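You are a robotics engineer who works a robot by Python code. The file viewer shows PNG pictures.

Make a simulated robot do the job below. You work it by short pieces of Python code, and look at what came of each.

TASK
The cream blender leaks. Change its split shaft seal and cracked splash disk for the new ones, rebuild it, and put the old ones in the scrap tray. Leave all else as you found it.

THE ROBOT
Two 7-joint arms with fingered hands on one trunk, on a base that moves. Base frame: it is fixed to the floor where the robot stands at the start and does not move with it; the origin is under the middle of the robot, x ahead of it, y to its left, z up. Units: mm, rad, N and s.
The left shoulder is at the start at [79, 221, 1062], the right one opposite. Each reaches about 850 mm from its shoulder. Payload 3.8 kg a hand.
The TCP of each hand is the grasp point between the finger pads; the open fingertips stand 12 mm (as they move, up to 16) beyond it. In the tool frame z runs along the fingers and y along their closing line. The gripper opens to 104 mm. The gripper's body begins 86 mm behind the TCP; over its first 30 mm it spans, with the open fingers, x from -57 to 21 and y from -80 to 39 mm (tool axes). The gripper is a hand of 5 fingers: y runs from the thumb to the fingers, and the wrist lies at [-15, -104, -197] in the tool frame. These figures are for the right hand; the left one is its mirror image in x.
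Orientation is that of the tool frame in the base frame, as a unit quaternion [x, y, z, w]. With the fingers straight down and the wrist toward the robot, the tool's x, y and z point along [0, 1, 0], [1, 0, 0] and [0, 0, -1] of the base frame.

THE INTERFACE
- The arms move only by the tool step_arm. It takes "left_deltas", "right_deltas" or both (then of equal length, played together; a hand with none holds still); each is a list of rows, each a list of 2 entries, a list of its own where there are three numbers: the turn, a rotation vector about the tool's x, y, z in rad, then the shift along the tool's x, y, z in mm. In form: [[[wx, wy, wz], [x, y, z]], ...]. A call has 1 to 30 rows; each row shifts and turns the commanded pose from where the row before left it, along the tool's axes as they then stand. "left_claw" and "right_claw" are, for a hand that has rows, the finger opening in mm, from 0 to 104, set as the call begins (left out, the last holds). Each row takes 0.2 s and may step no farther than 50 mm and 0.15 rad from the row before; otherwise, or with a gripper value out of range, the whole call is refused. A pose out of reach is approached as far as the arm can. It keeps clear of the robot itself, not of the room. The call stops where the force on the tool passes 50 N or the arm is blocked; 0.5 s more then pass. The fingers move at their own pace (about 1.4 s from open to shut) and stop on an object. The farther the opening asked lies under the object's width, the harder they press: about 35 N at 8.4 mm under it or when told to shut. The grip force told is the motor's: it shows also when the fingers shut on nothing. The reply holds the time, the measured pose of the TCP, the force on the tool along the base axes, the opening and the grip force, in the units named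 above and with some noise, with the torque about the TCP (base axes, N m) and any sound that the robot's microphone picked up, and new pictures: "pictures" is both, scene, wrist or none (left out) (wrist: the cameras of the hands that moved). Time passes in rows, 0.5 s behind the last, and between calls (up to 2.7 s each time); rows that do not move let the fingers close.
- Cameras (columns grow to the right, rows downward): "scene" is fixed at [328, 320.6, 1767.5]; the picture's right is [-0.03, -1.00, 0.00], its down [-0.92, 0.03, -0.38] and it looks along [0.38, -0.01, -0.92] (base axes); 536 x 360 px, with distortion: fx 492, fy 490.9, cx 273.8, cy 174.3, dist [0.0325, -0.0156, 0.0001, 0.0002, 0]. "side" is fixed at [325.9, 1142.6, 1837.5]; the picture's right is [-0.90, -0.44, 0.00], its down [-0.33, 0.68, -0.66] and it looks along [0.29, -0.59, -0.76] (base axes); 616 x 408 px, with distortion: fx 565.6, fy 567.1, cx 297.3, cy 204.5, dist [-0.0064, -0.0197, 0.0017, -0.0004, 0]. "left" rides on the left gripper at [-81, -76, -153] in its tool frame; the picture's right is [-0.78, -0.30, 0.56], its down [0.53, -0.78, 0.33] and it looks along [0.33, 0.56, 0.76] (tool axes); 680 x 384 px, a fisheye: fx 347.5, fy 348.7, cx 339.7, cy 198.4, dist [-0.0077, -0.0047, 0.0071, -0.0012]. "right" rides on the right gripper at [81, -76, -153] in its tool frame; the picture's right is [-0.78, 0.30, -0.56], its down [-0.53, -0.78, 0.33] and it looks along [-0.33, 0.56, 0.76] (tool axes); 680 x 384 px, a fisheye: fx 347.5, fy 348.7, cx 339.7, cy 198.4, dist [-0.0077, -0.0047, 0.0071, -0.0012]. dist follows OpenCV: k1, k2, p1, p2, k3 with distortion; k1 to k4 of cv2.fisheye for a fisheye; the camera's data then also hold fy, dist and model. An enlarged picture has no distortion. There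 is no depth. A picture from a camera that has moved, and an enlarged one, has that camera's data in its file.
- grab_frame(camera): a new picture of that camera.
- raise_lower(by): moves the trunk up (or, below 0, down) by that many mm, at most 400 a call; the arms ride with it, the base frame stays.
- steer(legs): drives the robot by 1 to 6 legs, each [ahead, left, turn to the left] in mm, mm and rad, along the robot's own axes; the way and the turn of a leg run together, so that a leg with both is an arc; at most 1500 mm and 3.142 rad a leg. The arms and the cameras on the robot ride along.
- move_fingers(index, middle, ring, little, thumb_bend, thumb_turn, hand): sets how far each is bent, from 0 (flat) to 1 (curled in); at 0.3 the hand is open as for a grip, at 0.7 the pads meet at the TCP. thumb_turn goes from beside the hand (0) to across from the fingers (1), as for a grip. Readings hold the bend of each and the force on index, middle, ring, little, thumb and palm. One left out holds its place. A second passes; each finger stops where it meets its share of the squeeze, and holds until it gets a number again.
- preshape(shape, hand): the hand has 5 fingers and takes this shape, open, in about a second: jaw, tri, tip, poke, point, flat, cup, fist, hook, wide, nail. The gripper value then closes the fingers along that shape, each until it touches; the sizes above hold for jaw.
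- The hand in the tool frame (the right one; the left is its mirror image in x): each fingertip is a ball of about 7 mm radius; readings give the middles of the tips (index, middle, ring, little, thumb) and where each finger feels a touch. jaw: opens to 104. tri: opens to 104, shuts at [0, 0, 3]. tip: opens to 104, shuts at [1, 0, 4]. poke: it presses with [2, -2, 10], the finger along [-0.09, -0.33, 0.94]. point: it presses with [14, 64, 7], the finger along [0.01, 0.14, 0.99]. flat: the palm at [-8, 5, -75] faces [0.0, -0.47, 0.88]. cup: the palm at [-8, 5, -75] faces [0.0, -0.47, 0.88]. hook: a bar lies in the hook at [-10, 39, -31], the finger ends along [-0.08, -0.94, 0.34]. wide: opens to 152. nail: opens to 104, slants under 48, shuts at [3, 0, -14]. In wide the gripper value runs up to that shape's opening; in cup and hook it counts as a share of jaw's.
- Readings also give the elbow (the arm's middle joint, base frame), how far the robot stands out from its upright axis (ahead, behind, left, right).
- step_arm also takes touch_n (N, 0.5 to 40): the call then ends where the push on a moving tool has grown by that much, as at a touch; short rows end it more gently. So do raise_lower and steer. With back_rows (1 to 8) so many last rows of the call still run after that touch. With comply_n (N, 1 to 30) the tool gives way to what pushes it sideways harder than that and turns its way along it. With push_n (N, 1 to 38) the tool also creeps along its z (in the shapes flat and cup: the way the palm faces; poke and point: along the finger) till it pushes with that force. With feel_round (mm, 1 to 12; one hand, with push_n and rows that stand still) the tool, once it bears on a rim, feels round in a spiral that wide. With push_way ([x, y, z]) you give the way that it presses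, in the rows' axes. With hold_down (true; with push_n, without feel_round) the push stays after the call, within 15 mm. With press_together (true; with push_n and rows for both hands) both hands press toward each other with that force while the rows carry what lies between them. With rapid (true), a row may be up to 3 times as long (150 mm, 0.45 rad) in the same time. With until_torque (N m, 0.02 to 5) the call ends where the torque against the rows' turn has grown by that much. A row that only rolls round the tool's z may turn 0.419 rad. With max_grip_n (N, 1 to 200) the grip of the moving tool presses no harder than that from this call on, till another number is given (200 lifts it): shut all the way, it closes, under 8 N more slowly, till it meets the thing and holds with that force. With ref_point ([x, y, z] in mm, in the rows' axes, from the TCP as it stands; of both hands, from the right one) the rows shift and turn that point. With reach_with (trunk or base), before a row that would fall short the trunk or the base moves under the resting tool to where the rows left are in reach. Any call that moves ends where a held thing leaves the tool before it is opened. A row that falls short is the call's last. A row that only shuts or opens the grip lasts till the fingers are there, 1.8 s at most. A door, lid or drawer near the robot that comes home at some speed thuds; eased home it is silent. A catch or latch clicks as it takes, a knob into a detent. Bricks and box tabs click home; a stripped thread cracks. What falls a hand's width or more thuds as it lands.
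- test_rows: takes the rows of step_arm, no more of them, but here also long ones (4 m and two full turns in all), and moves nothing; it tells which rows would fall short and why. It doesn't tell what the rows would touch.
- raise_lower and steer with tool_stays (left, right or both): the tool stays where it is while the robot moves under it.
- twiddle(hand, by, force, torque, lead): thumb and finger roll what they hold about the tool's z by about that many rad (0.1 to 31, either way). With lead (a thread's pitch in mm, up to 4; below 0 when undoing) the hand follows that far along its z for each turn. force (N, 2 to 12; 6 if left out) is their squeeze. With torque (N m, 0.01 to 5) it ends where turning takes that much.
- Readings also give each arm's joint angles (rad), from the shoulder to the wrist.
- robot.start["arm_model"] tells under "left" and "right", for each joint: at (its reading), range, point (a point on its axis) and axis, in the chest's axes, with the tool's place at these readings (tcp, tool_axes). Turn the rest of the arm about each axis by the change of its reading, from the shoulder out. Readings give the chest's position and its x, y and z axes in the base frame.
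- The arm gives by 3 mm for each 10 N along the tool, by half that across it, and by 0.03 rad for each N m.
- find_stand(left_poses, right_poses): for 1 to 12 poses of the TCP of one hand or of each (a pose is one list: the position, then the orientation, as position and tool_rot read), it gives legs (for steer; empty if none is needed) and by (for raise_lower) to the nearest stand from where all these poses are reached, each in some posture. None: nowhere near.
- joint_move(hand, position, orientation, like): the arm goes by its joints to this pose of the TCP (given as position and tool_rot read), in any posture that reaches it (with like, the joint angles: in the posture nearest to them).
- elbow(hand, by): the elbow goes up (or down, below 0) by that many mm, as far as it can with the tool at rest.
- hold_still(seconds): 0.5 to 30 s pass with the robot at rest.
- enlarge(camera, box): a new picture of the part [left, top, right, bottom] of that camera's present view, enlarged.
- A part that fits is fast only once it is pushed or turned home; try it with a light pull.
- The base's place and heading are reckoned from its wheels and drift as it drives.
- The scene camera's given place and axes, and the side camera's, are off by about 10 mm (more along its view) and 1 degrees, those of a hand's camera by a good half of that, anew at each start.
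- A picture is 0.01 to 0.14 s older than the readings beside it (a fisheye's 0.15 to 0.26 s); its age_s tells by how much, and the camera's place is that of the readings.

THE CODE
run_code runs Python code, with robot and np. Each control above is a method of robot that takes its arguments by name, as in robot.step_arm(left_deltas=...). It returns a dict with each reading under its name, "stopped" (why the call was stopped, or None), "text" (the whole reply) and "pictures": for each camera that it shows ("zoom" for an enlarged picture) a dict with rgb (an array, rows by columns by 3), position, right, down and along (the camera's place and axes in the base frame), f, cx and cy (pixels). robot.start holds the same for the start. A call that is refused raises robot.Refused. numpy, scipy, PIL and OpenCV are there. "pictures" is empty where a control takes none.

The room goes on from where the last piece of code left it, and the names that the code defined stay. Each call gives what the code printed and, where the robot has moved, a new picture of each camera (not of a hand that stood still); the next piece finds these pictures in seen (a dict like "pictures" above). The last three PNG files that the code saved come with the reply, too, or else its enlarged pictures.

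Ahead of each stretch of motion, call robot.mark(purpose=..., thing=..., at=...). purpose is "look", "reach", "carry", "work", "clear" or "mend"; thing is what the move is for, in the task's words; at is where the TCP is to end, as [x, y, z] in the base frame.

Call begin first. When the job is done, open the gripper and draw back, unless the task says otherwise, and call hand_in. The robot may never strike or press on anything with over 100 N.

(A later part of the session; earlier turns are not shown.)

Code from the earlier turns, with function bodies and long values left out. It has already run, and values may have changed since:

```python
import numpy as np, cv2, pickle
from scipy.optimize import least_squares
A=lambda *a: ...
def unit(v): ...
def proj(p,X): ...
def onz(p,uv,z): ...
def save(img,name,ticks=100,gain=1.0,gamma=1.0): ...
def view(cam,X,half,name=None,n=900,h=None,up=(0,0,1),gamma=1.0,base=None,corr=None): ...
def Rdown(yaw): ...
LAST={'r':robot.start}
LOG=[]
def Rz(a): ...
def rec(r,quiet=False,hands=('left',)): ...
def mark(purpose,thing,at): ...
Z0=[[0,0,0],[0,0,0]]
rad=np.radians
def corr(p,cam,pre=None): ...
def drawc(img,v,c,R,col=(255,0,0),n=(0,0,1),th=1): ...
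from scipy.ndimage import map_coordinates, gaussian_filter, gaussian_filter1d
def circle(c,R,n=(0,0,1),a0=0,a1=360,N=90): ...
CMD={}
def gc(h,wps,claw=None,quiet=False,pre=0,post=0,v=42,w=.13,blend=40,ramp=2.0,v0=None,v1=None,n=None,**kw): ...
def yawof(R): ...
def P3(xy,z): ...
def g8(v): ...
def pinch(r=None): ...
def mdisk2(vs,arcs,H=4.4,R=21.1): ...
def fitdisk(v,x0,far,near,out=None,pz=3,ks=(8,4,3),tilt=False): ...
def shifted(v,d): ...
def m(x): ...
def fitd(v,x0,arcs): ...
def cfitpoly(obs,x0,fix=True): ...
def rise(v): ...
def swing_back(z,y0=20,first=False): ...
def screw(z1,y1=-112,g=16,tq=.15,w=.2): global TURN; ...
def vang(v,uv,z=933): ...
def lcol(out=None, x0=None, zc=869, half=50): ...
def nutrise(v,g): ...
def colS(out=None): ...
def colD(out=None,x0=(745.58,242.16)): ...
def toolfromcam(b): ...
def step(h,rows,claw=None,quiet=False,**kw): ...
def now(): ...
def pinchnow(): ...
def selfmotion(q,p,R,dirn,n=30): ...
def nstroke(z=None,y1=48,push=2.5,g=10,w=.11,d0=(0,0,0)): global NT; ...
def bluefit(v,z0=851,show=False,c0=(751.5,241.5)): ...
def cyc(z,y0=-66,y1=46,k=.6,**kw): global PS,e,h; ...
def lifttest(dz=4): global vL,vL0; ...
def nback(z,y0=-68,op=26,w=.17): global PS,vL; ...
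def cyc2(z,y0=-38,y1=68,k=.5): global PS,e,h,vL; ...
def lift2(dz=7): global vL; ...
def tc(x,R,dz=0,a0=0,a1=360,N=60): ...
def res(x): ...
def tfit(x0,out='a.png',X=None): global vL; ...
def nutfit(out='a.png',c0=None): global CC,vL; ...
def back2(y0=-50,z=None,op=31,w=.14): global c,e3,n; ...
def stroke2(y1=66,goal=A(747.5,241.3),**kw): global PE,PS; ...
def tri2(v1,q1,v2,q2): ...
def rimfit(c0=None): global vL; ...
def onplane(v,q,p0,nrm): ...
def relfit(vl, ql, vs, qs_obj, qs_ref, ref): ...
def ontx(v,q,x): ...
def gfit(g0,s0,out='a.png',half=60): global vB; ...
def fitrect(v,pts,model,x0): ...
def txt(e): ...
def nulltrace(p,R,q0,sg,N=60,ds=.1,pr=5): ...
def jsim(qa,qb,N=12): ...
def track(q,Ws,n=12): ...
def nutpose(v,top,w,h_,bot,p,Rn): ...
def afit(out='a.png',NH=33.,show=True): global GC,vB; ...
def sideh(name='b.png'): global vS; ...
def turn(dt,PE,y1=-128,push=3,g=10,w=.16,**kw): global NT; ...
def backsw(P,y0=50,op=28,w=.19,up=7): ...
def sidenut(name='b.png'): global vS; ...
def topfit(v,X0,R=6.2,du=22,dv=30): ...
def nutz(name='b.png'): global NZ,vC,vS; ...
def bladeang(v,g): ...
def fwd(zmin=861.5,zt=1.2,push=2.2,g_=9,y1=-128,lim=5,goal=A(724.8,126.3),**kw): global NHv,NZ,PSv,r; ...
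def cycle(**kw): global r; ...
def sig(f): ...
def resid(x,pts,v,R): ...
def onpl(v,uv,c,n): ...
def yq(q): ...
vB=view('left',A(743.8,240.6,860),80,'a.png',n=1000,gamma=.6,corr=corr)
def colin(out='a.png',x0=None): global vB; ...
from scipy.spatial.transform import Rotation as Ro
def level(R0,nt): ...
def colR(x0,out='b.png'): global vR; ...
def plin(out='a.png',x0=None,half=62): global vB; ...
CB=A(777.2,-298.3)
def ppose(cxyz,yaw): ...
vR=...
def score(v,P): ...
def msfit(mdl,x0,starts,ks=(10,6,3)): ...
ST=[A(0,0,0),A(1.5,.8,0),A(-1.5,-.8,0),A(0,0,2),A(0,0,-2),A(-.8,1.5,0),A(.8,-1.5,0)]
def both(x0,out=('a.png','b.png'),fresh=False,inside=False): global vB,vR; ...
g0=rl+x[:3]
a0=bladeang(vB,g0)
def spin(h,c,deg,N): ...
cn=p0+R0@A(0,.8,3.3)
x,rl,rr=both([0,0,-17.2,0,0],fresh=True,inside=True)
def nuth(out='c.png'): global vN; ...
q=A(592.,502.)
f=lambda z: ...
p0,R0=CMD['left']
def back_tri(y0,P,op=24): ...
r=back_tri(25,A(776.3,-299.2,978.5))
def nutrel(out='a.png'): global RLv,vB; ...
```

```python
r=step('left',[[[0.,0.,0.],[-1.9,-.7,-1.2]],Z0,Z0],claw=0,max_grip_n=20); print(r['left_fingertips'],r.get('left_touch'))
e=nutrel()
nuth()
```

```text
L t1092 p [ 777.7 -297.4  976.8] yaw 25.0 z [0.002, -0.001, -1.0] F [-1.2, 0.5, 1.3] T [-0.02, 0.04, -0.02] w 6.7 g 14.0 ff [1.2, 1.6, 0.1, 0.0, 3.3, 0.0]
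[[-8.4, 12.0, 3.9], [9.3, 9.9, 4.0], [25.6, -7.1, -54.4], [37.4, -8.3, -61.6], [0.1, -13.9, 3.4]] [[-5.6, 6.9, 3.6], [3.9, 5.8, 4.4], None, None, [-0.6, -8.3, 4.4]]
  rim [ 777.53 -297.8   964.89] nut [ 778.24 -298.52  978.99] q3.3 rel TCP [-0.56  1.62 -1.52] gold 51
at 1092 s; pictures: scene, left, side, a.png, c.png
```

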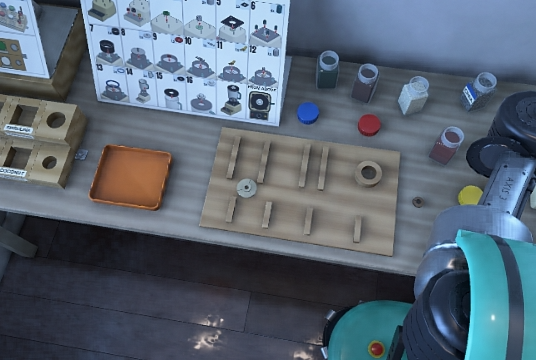

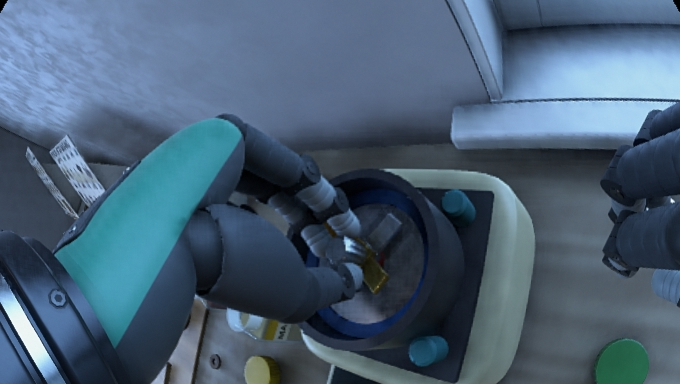

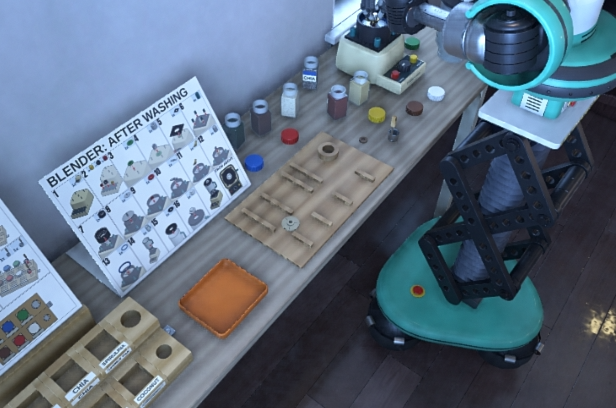

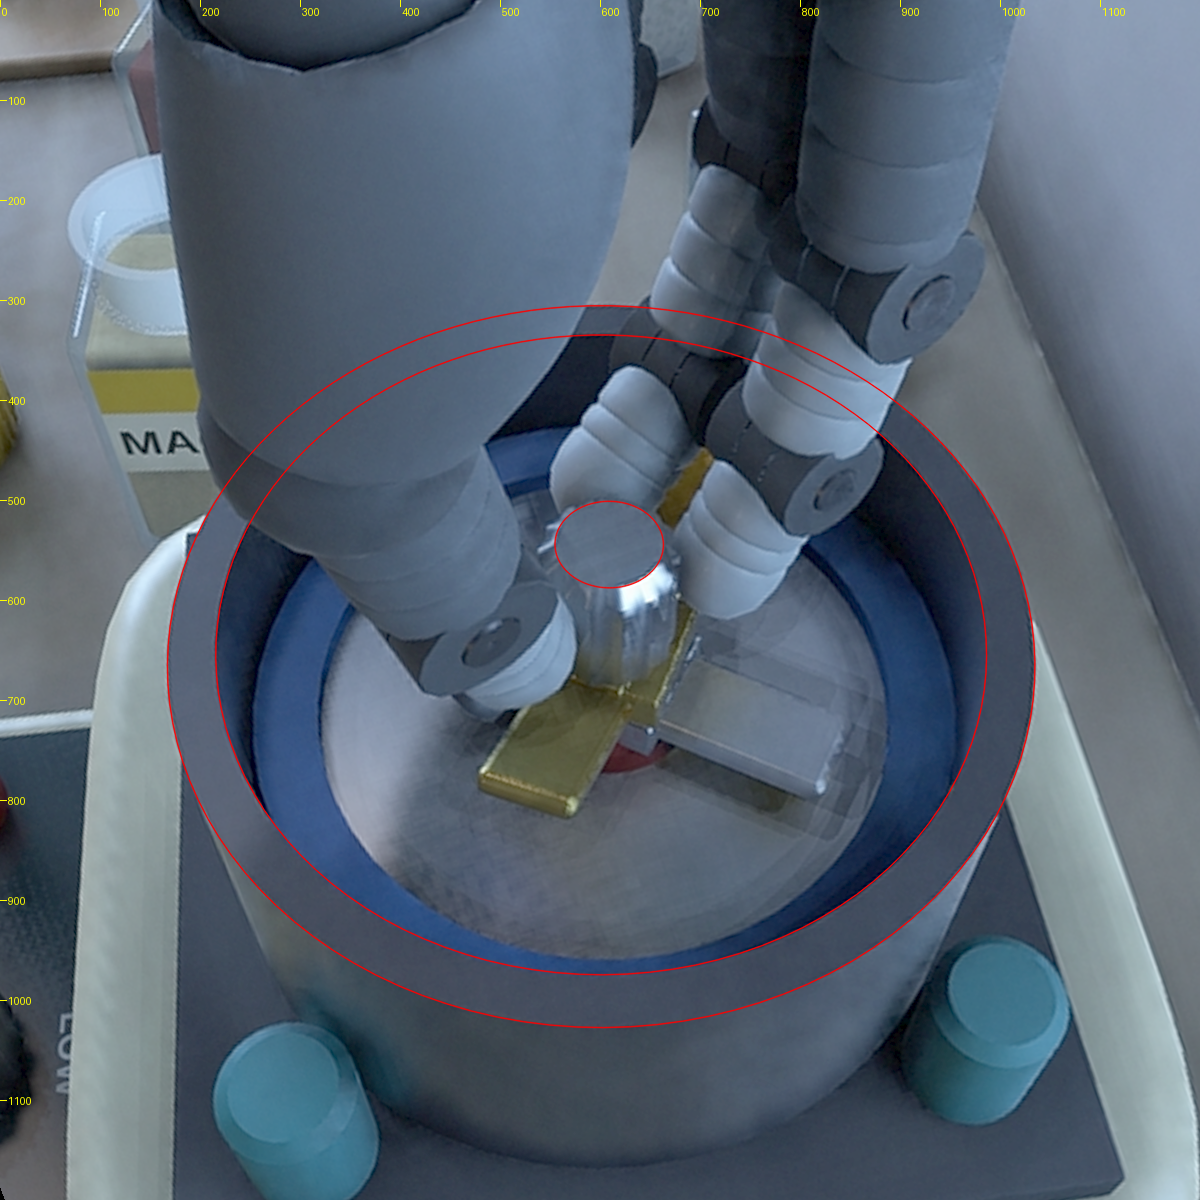

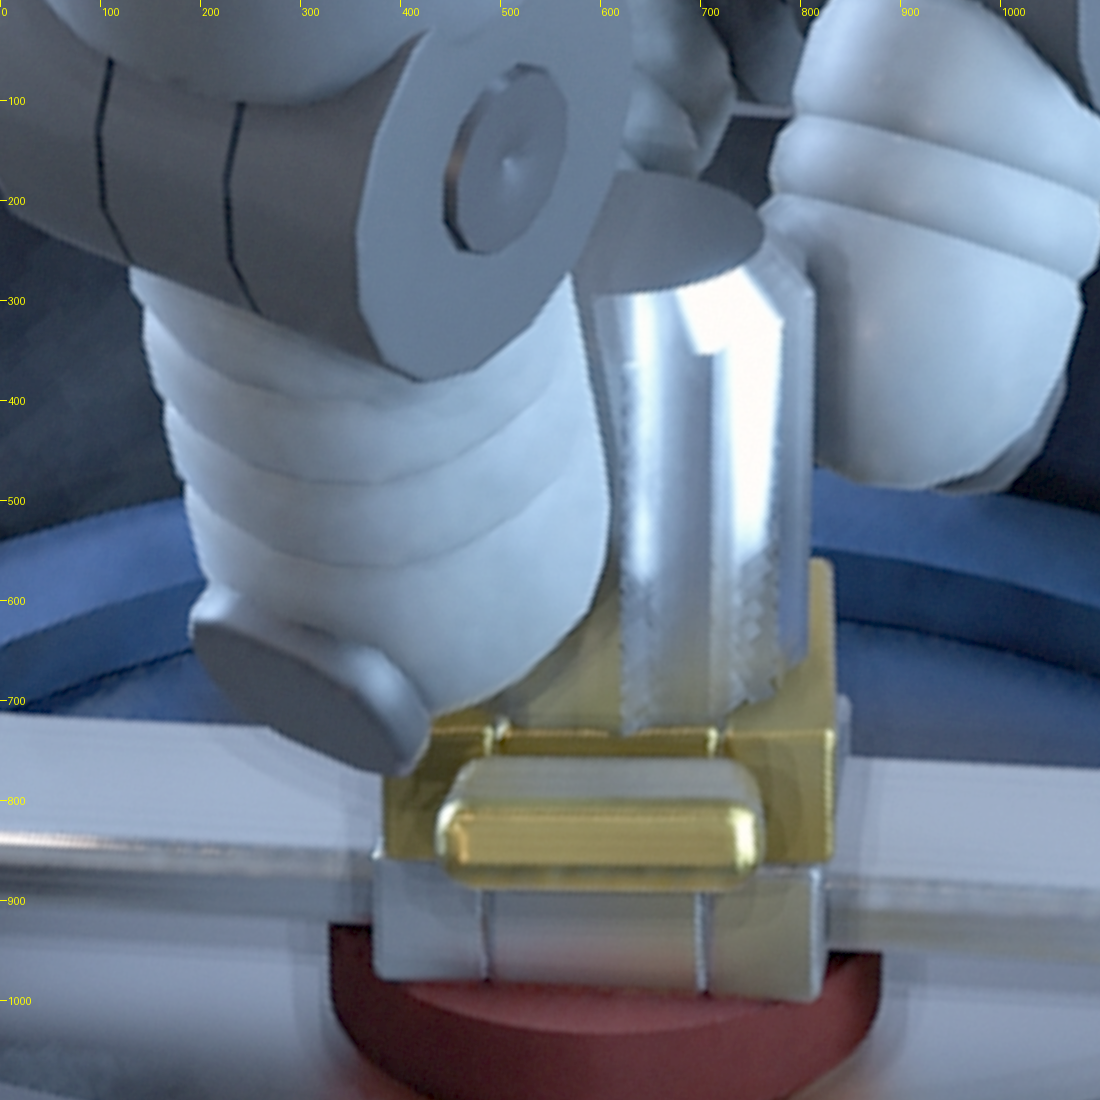

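```python
p0,R0=CMD['left']; cn=p0+R0@A(0,.5,3.3)
r=step('left',[Z0]+spin('left',cn[:2],-135,20)+[Z0]*2,claw=0,max_grip_n=20,push_n=5,until_torque=0.12); print(r['left_fingertips'],r.get('left_touch'))
e=nutrel()
nuth()
```

```text
L t1097 p [ 778.3 -302.3  976.1] yaw -89.4 z [0.004, -0.004, -1.0] F [1.1, -4.7, 1.8] T [0.0, 0.01, 0.01] w 0.0 g 20.2 ff [7.8, 0.0, 0.0, 0.0, 0.1, 0.1]
   stopped: stopped in row 18 (left hand): the held thing left the tool; the commanded pose is now the measured one []
[[-8.1, 1.8, 2.7], [9.8, -3.9, -3.0], [25.9, -4.2, -66.2], [37.2, -5.7, -70.1], [0.1, 12.7, -4.8]] [[-5.2, 3.0, 1.5], None, None, None, None]
  rim [ 775.73 -299.55  964.7 ] nut [ 775.3  -297.11  978.8 ] q2.8 rel TCP [-2.27 -4.62 -2.38] gold 38
at 1097 s; pictures: scene, left, side, a.png, c.png
```

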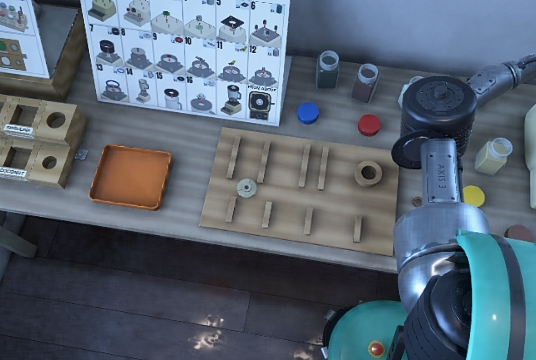

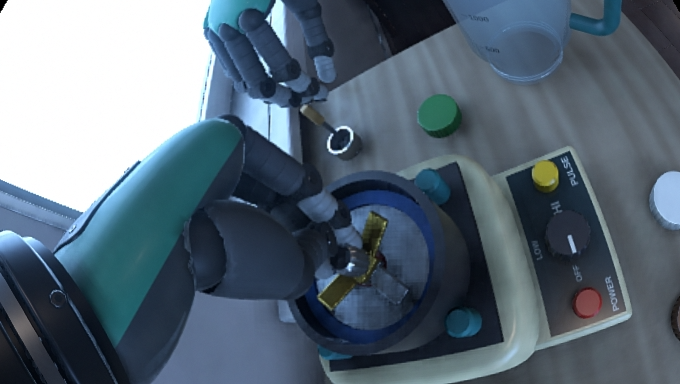

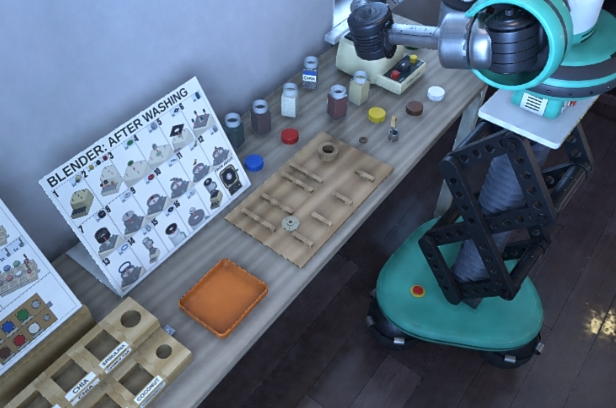

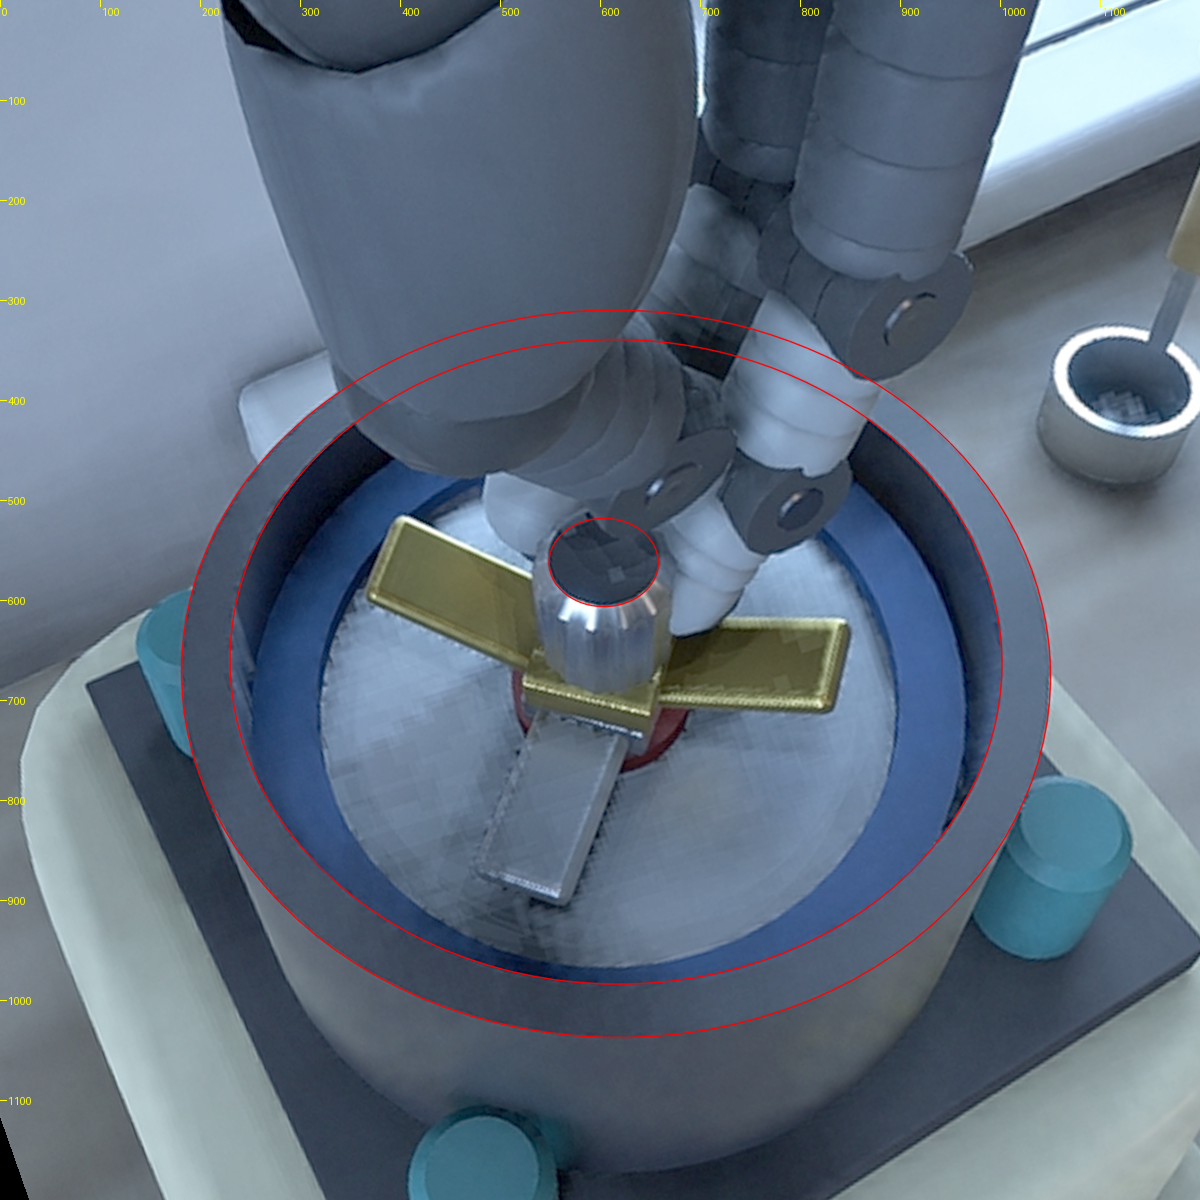

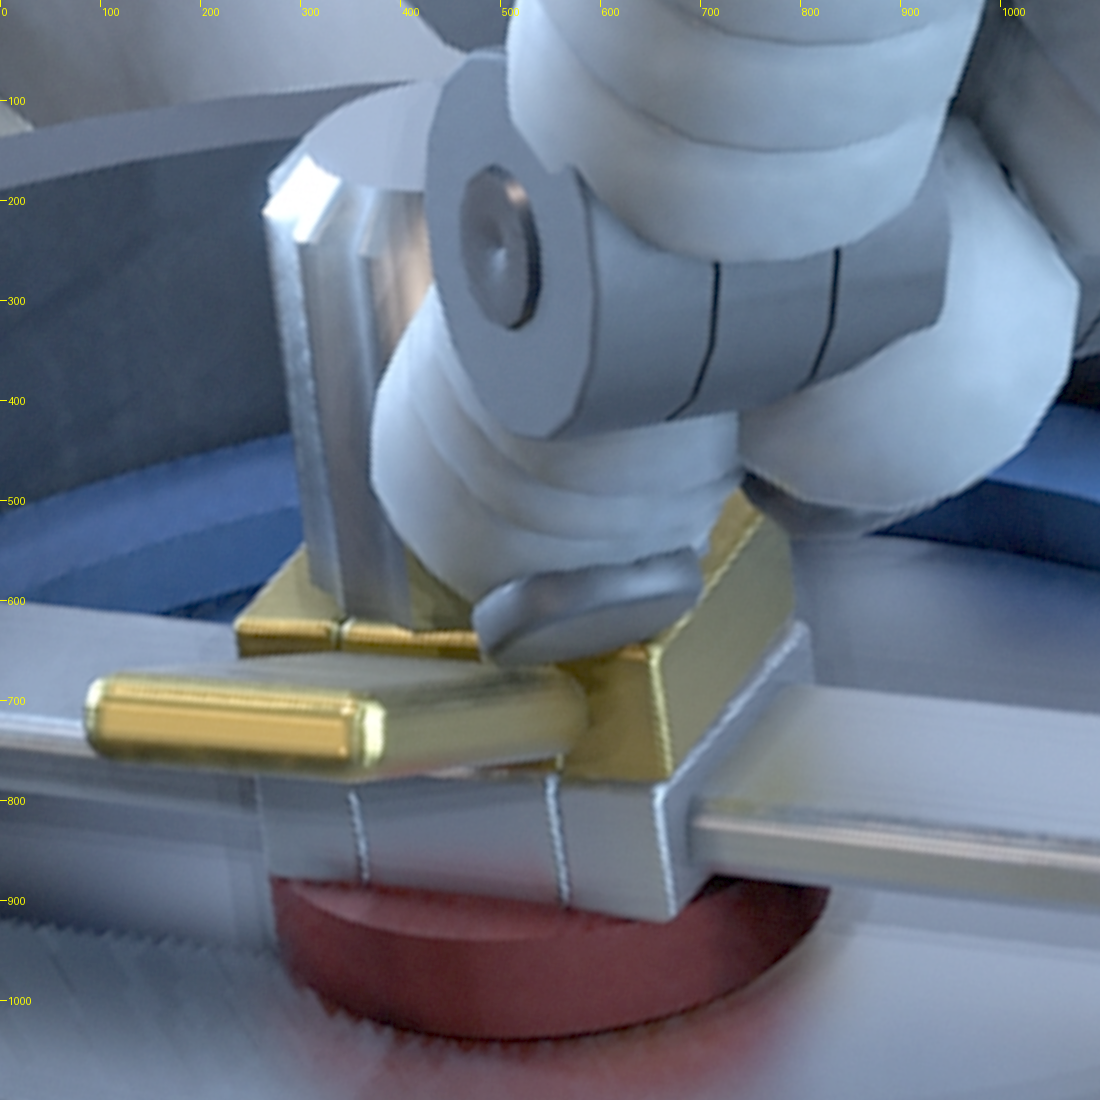

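```python
mark('mend','blade plate tipped in the collar',(777,-300,990))
print(LAST['r']['left_bend'])
r=rec(robot.move_fingers(index=0.62,hand='left')); print(r['left_fingertips'],r.get('left_touch'))
e=nutrel()
```

```text
[0.72, 0.74, 1.0, 1.0, 0.8, 1.0]
L t1098 p [ 779.6 -300.2  975.1] yaw -89.3 z [0.004, -0.002, -1.0] F [0.9, -0.7, 0.2] T [0.02, -0.01, -0.04] w 0.0 g 0.0 ff [0.0, 0.0, 0.0, 0.0, 0.0, 0.0]
[[-8.2, 11.0, 3.7], [9.8, -3.9, -3.0], [25.9, -4.2, -66.2], [37.2, -5.7, -70.1], [-1.1, 17.0, -7.2]] None
  rim [ 777.46 -298.23  964.  ] nut [ 776.3  -298.38  978.1 ] q2.9 rel TCP [-3.18 -0.42 -3.5 ] gold 35
at 1098 s; pictures: scene, side, a.png
```

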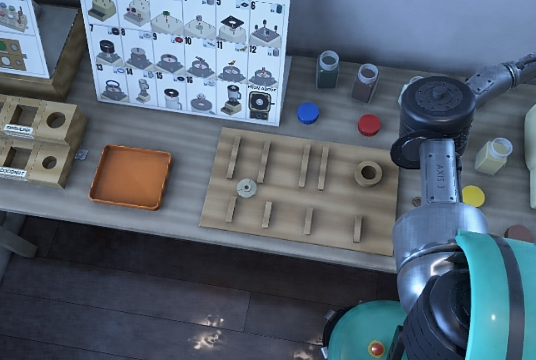

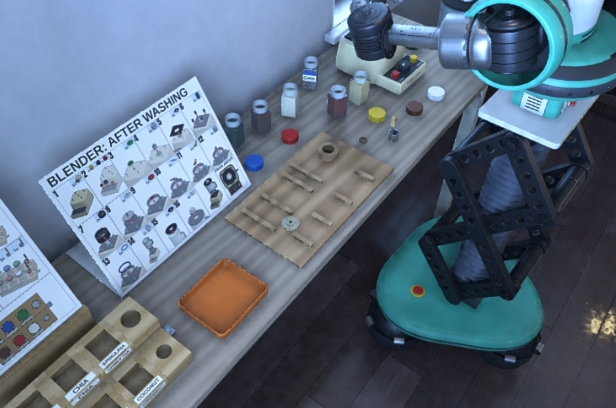

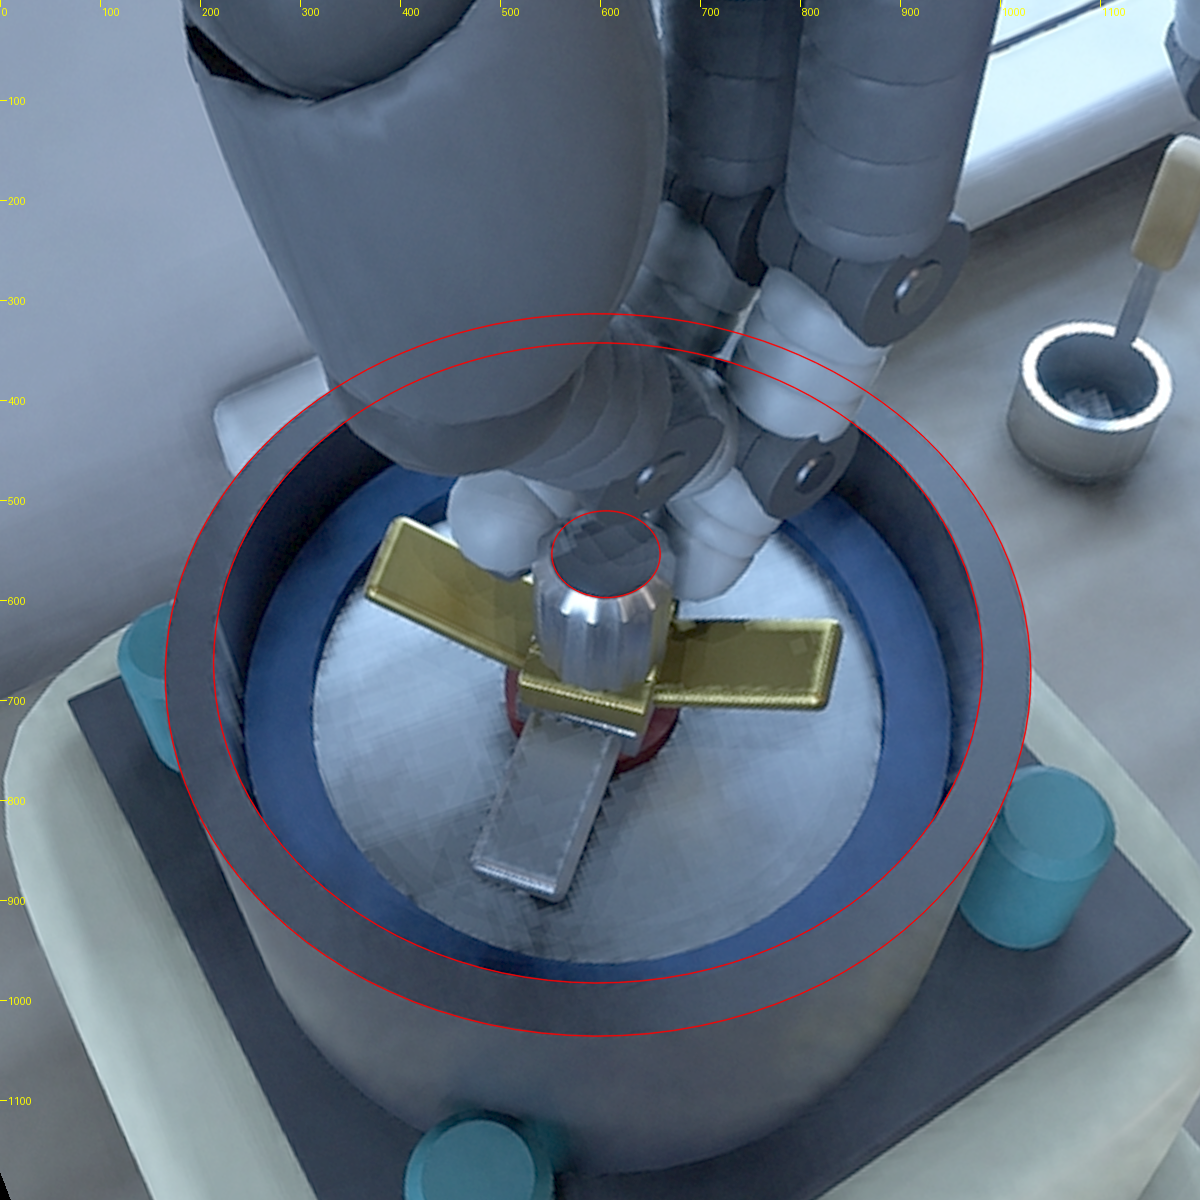

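```python
vN1=vN
p0,R0=CMD['left']; print(p0)
r=gc('left',[(P3(p0,990.5),R0)],v=6,ramp=1)
r=gc('left',[(A(776.5,-299.2,989.5),Rdown(rad(-55)))],claw=24,n=6); print(r['left_fingertips'])
vN=view('right',A(776.3,-298.3,966),22,n=1100,gamma=.6,corr=corr); save(g8(vN),'c.png')
e=nutrel()
```

```text
[ 778.3  -301.59  975.56]
L t1099 p [ 776.6 -301.1  990.1] yaw -89.3 z [0.004, -0.002, -1.0] F [-0.8, 0.0, 0.2] T [-0.01, -0.02, -0.03] w 0.0 g 0.1 ff [0.0, 0.1, 0.1, 0.0, 0.0, 0.0]
L t1101 p [ 776.3 -298.7  987.9] yaw -54.7 z [0.001, -0.004, -1.0] F [-0.7, 0.1, 0.6] T [0.03, -0.03, 0.01] w 21.1 g 0.1 ff [0.0, 0.1, 0.0, 0.0, 0.0, 0.0]
[[-9.8, 18.7, 4.2], [9.1, 19.7, 4.9], [25.2, -7.0, -55.7], [36.4, -7.9, -61.4], [0.2, -20.6, 2.9]]
  rim [ 776.93 -297.96  963.86] nut [ 776.85 -298.41  977.96] q3.4 rel TCP [-0.01  1.73 11.38] gold 32
at 1101 s; pictures: scene, left, side, c.png, a.png
```

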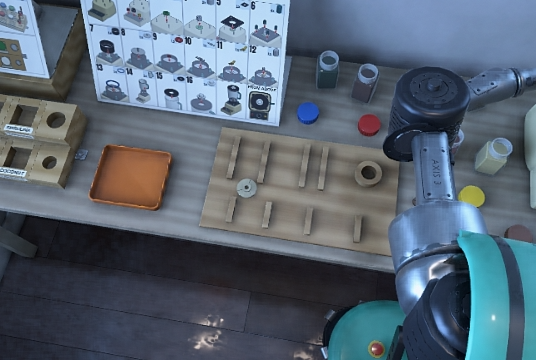

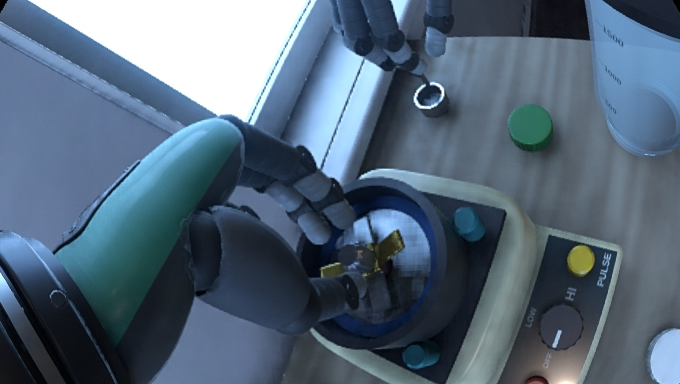

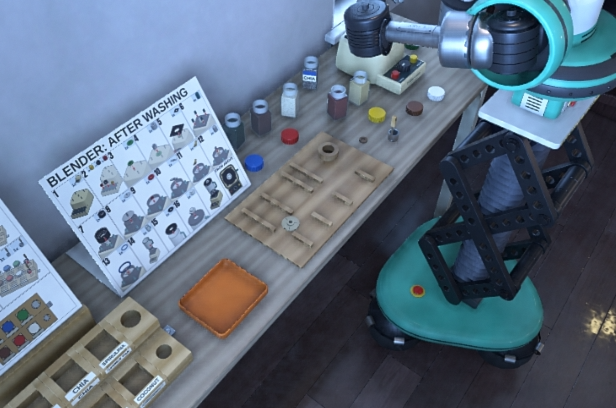

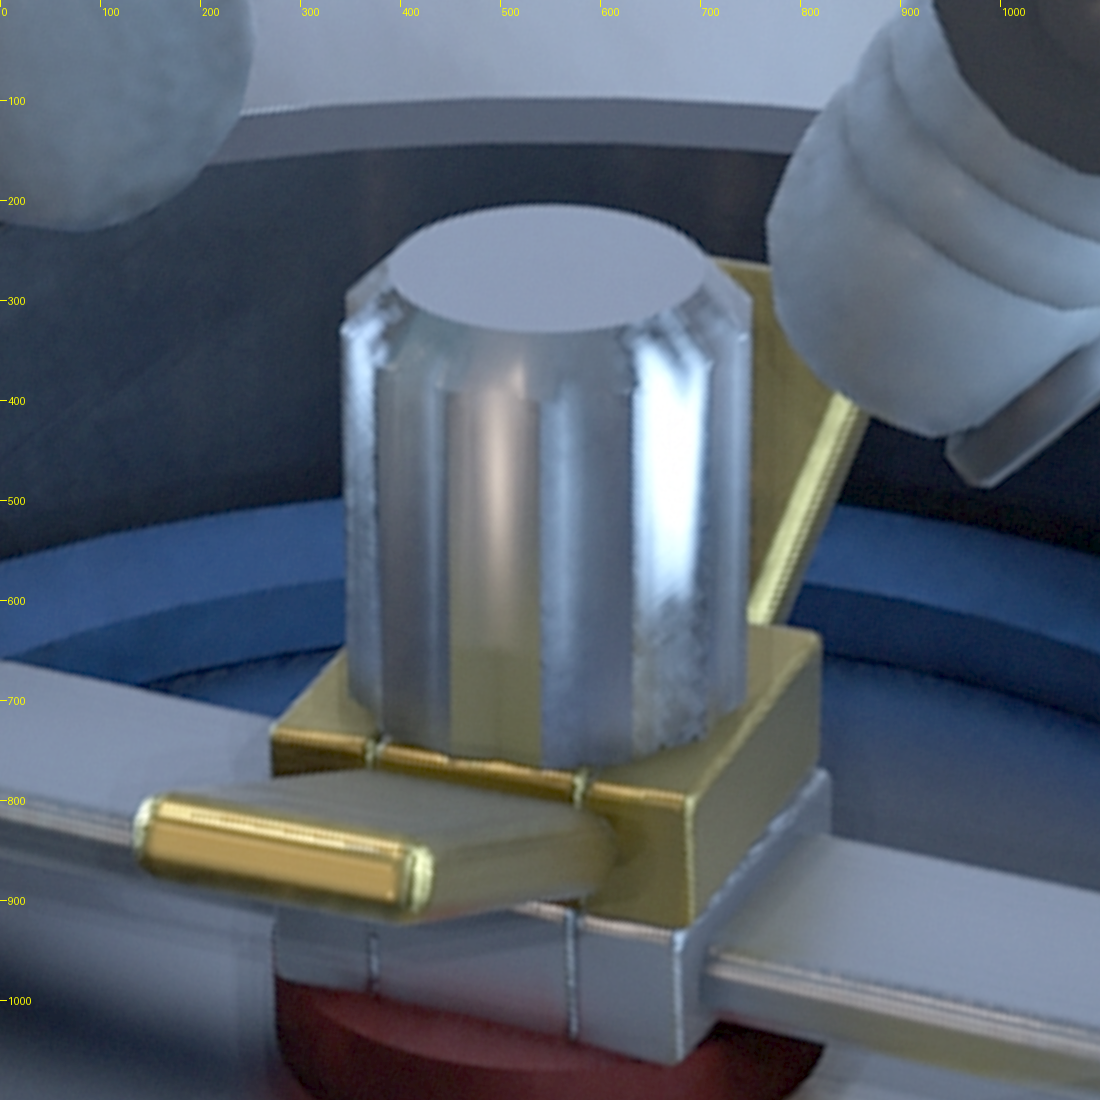

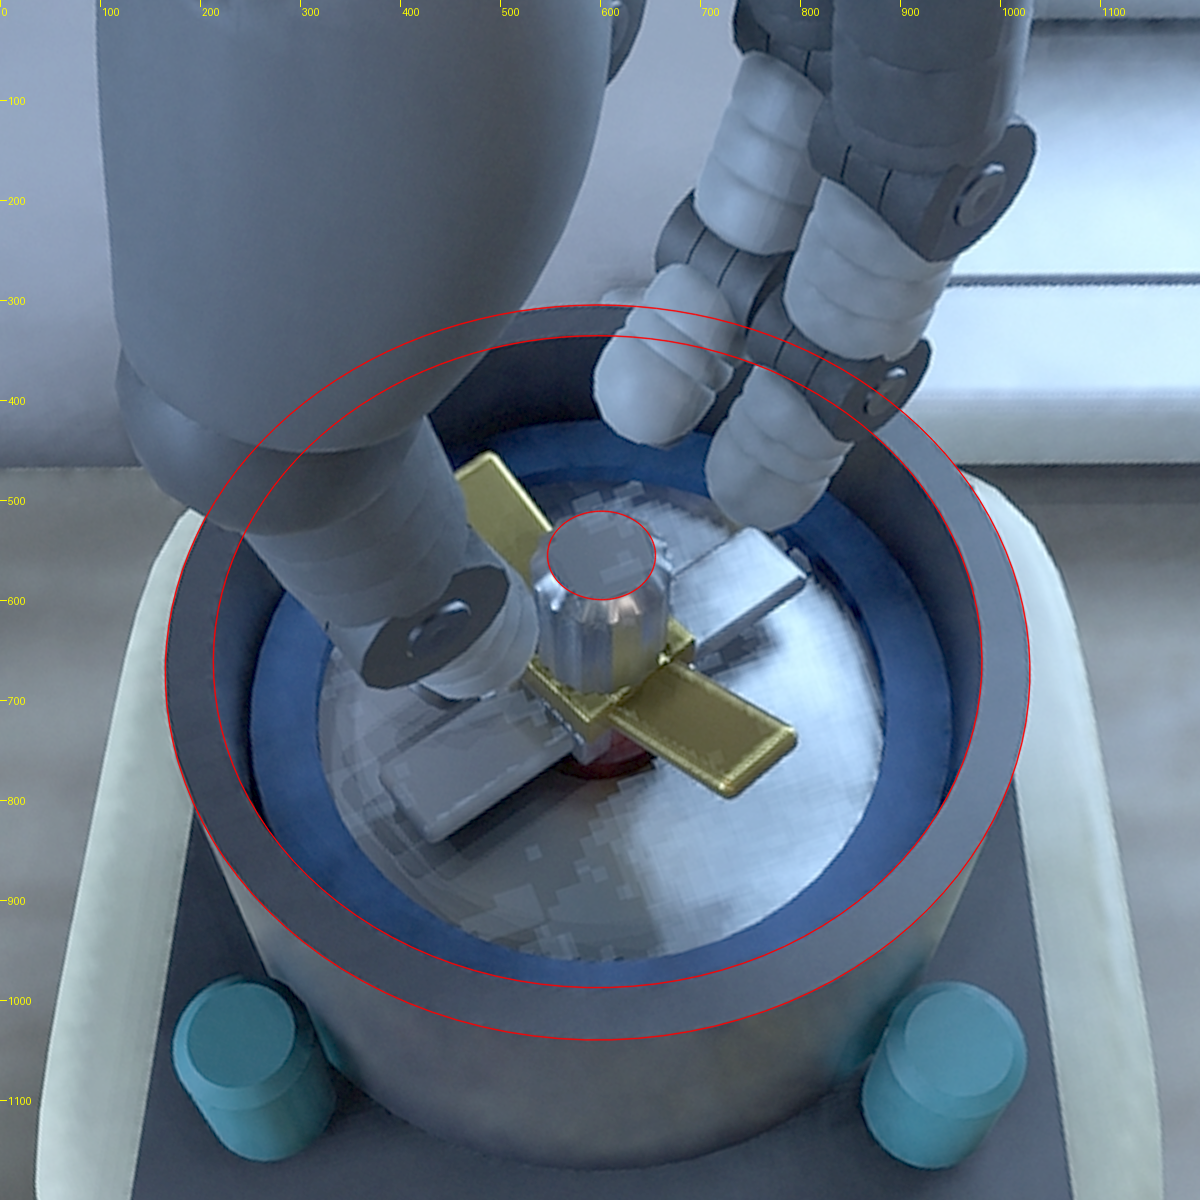

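```python
mark('work','blade nut',(777,-299,974))
p,Rn=now(); p0,R0=CMD['left']; d=Rn@A(e[0]-.2,e[1]-1.6,0); R1=Rdown(rad(-30))
r=gc('left',[(P3(p0+d,p0[2]-5),R1),(P3(p0+d,p0[2]-(e[2]+3.8)),R1)],v=4,w=.13,blend=3,ramp=1.2,post=1); print(r['left_fingertips'],r.get('left_touch'))
e=nutrel()
vN=view('right',A(776.3,-298.3,966),22,n=1100,gamma=.6,corr=corr); save(g8(vN),'c.png')
```

```text
L t1103 p [ 775.3 -298.4  972.7] yaw -29.9 z [-0.002, 0.003, -1.0] F [-0.1, -1.0, 0.1] T [0.0, 0.0, 0.03] w 21.1 g 0.1 ff [0.0, 0.1, 0.0, 0.1, 0.1, 0.0]
[[-9.8, 18.7, 4.2], [9.1, 19.7, 4.9], [25.2, -7.0, -55.7], [36.4, -7.9, -61.4], [0.2, -20.6, 2.9]] None
  rim [ 777.02 -297.31  962.86] nut [ 776.96 -297.68  976.96] q3.5 rel TCP [-0.12  2.45 -4.06] gold 28
at 1103 s; pictures: scene, left, side, a.png, c.png
```

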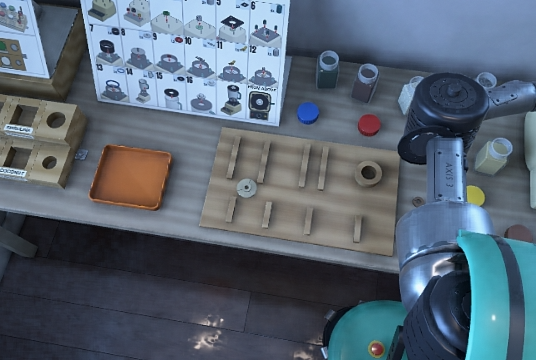

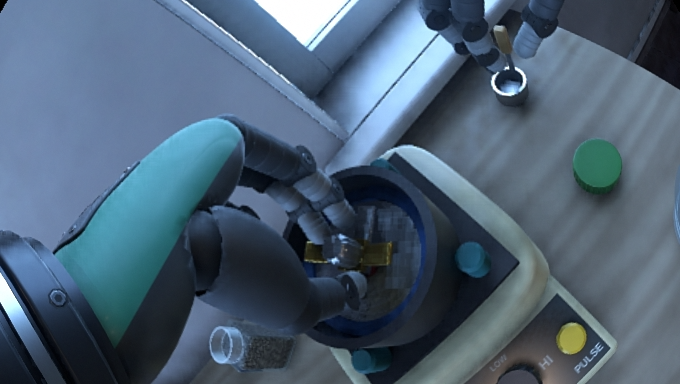

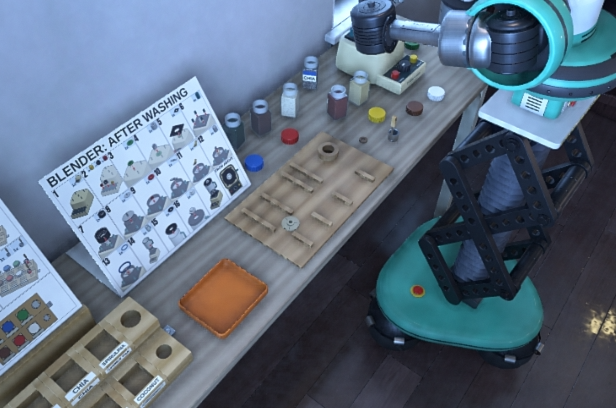

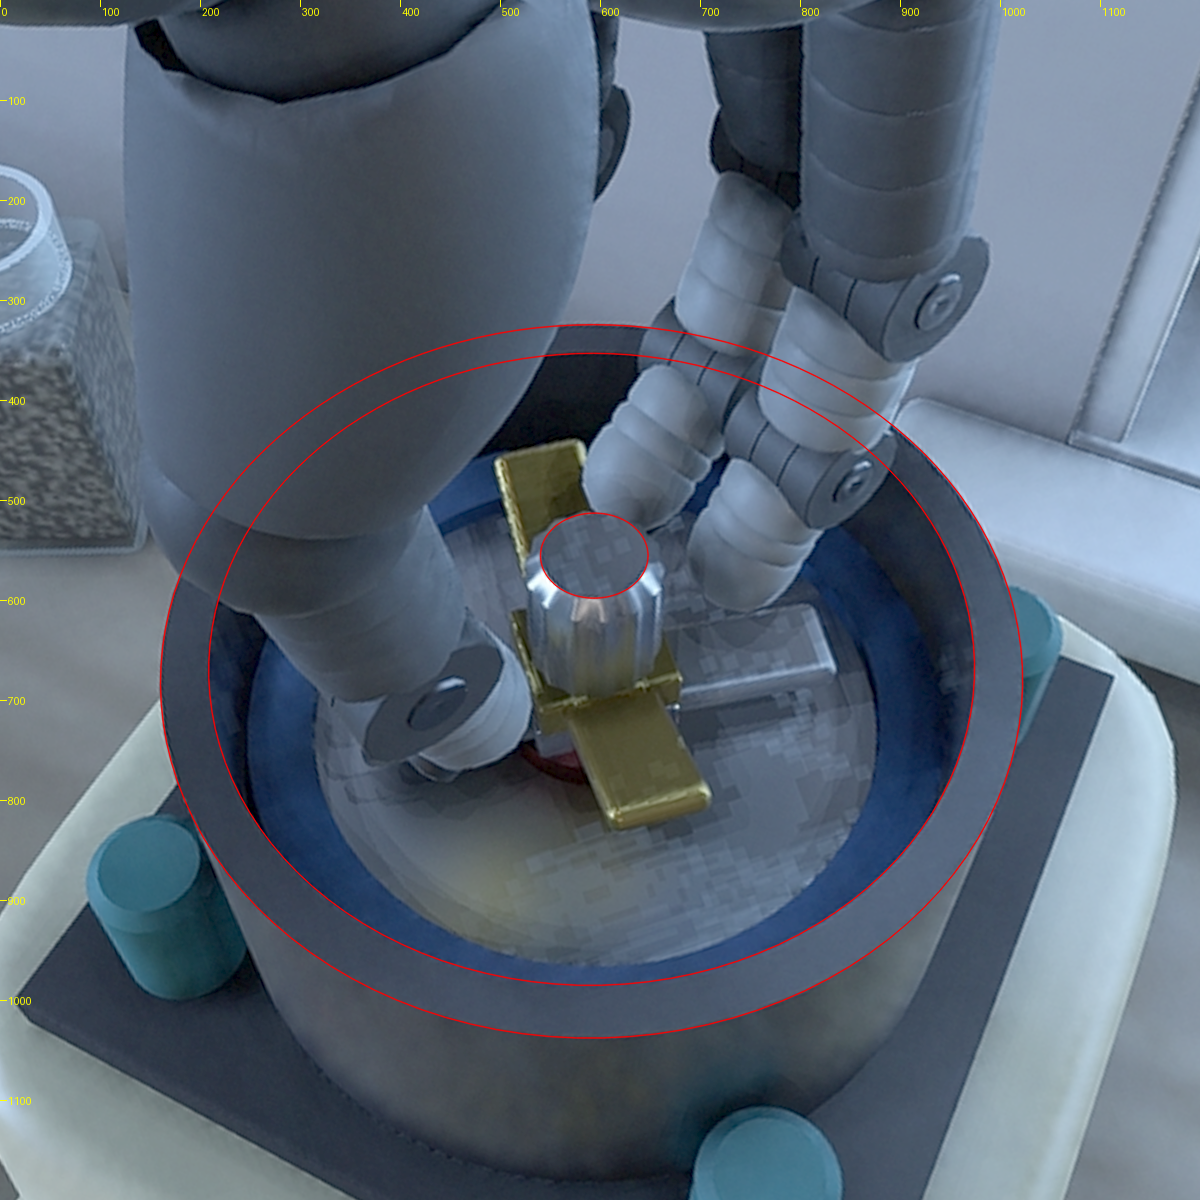

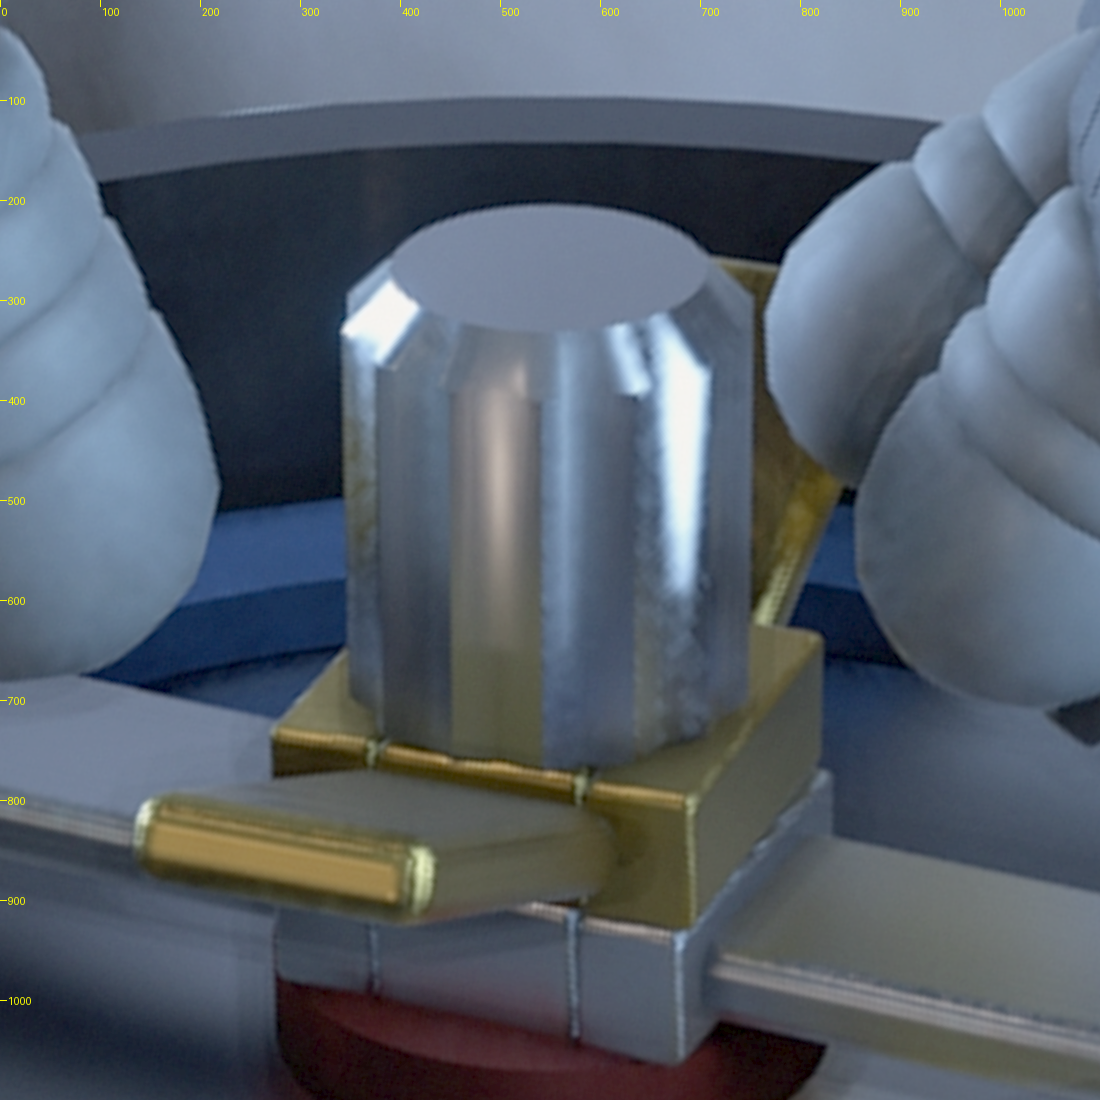

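```python
p0,R0=CMD['left']
r=step('left',[[[0.,0.,.07],[-.3,.7,-.3]],[[0.,0.,.07],[0.,0.,0.]],Z0,Z0],claw=0,max_grip_n=22); print(r['left_fingertips'],r.get('left_touch'))
v1=view('right',A(776.3,-298.3,966),22,n=800,gamma=.6,corr=corr)
p0,R0=CMD['left']; cn=p0+R0@A(0,.5,3.3)
r=step('left',[Z0]*2+spin('left',cn[:2],-18,4)+[Z0]*2,claw=0,max_grip_n=22,push_n=8); print(r['left_fingertips'],r.get('left_touch'))
v2=view('right',A(776.3,-298.3,966),22,n=800,gamma=.6,corr=corr); save(np.hstack([g8(v1),g8(v2)]),'c.png')
e=nutrel()
```

```text
L t1104 p [ 775.  -298.1  974.8] yaw -37.7 z [-0.002, -0.001, -1.0] F [-2.4, -1.0, 0.4] T [0.01, -0.01, -0.01] w 7.7 g 15.7 ff [5.4, 6.9, 0.1, 0.1, 11.7, 0.0]
[[-9.2, 7.7, 3.8], [9.7, 12.7, 2.7], [24.6, -6.9, -60.3], [36.0, -8.2, -65.7], [0.1, -10.5, 3.4]] [[-5.2, 5.5, 3.0], [7.3, 8.9, 2.4], None, None, [1.0, -6.0, 2.7]]
L t1106 p [ 774.  -300.5  971.1] yaw -55.6 z [0.001, -0.002, -1.0] F [-4.1, 0.7, 7.7] T [-0.06, 0.07, 0.05] w 6.0 g 21.8 ff [14.9, 14.4, 0.0, 0.0, 19.6, 0.1]
[[-6.7, 5.2, 3.2], [10.0, 9.4, 2.2], [25.1, -3.6, -65.7], [36.0, -6.3, -69.8], [-4.4, -3.5, 1.1]] [[-6.7, 4.7, 10.5], [8.3, 7.6, 6.6], None, None, [-2.3, -4.7, 6.3]]
  rim [ 778.2  -298.75  963.62] nut [ 779.33 -299.19  977.72] q2.3 rel TCP [ 4.14  2.86 -7.11] gold 28
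at 1106 s; pictures: scene, left, side, c.png, a.png
```

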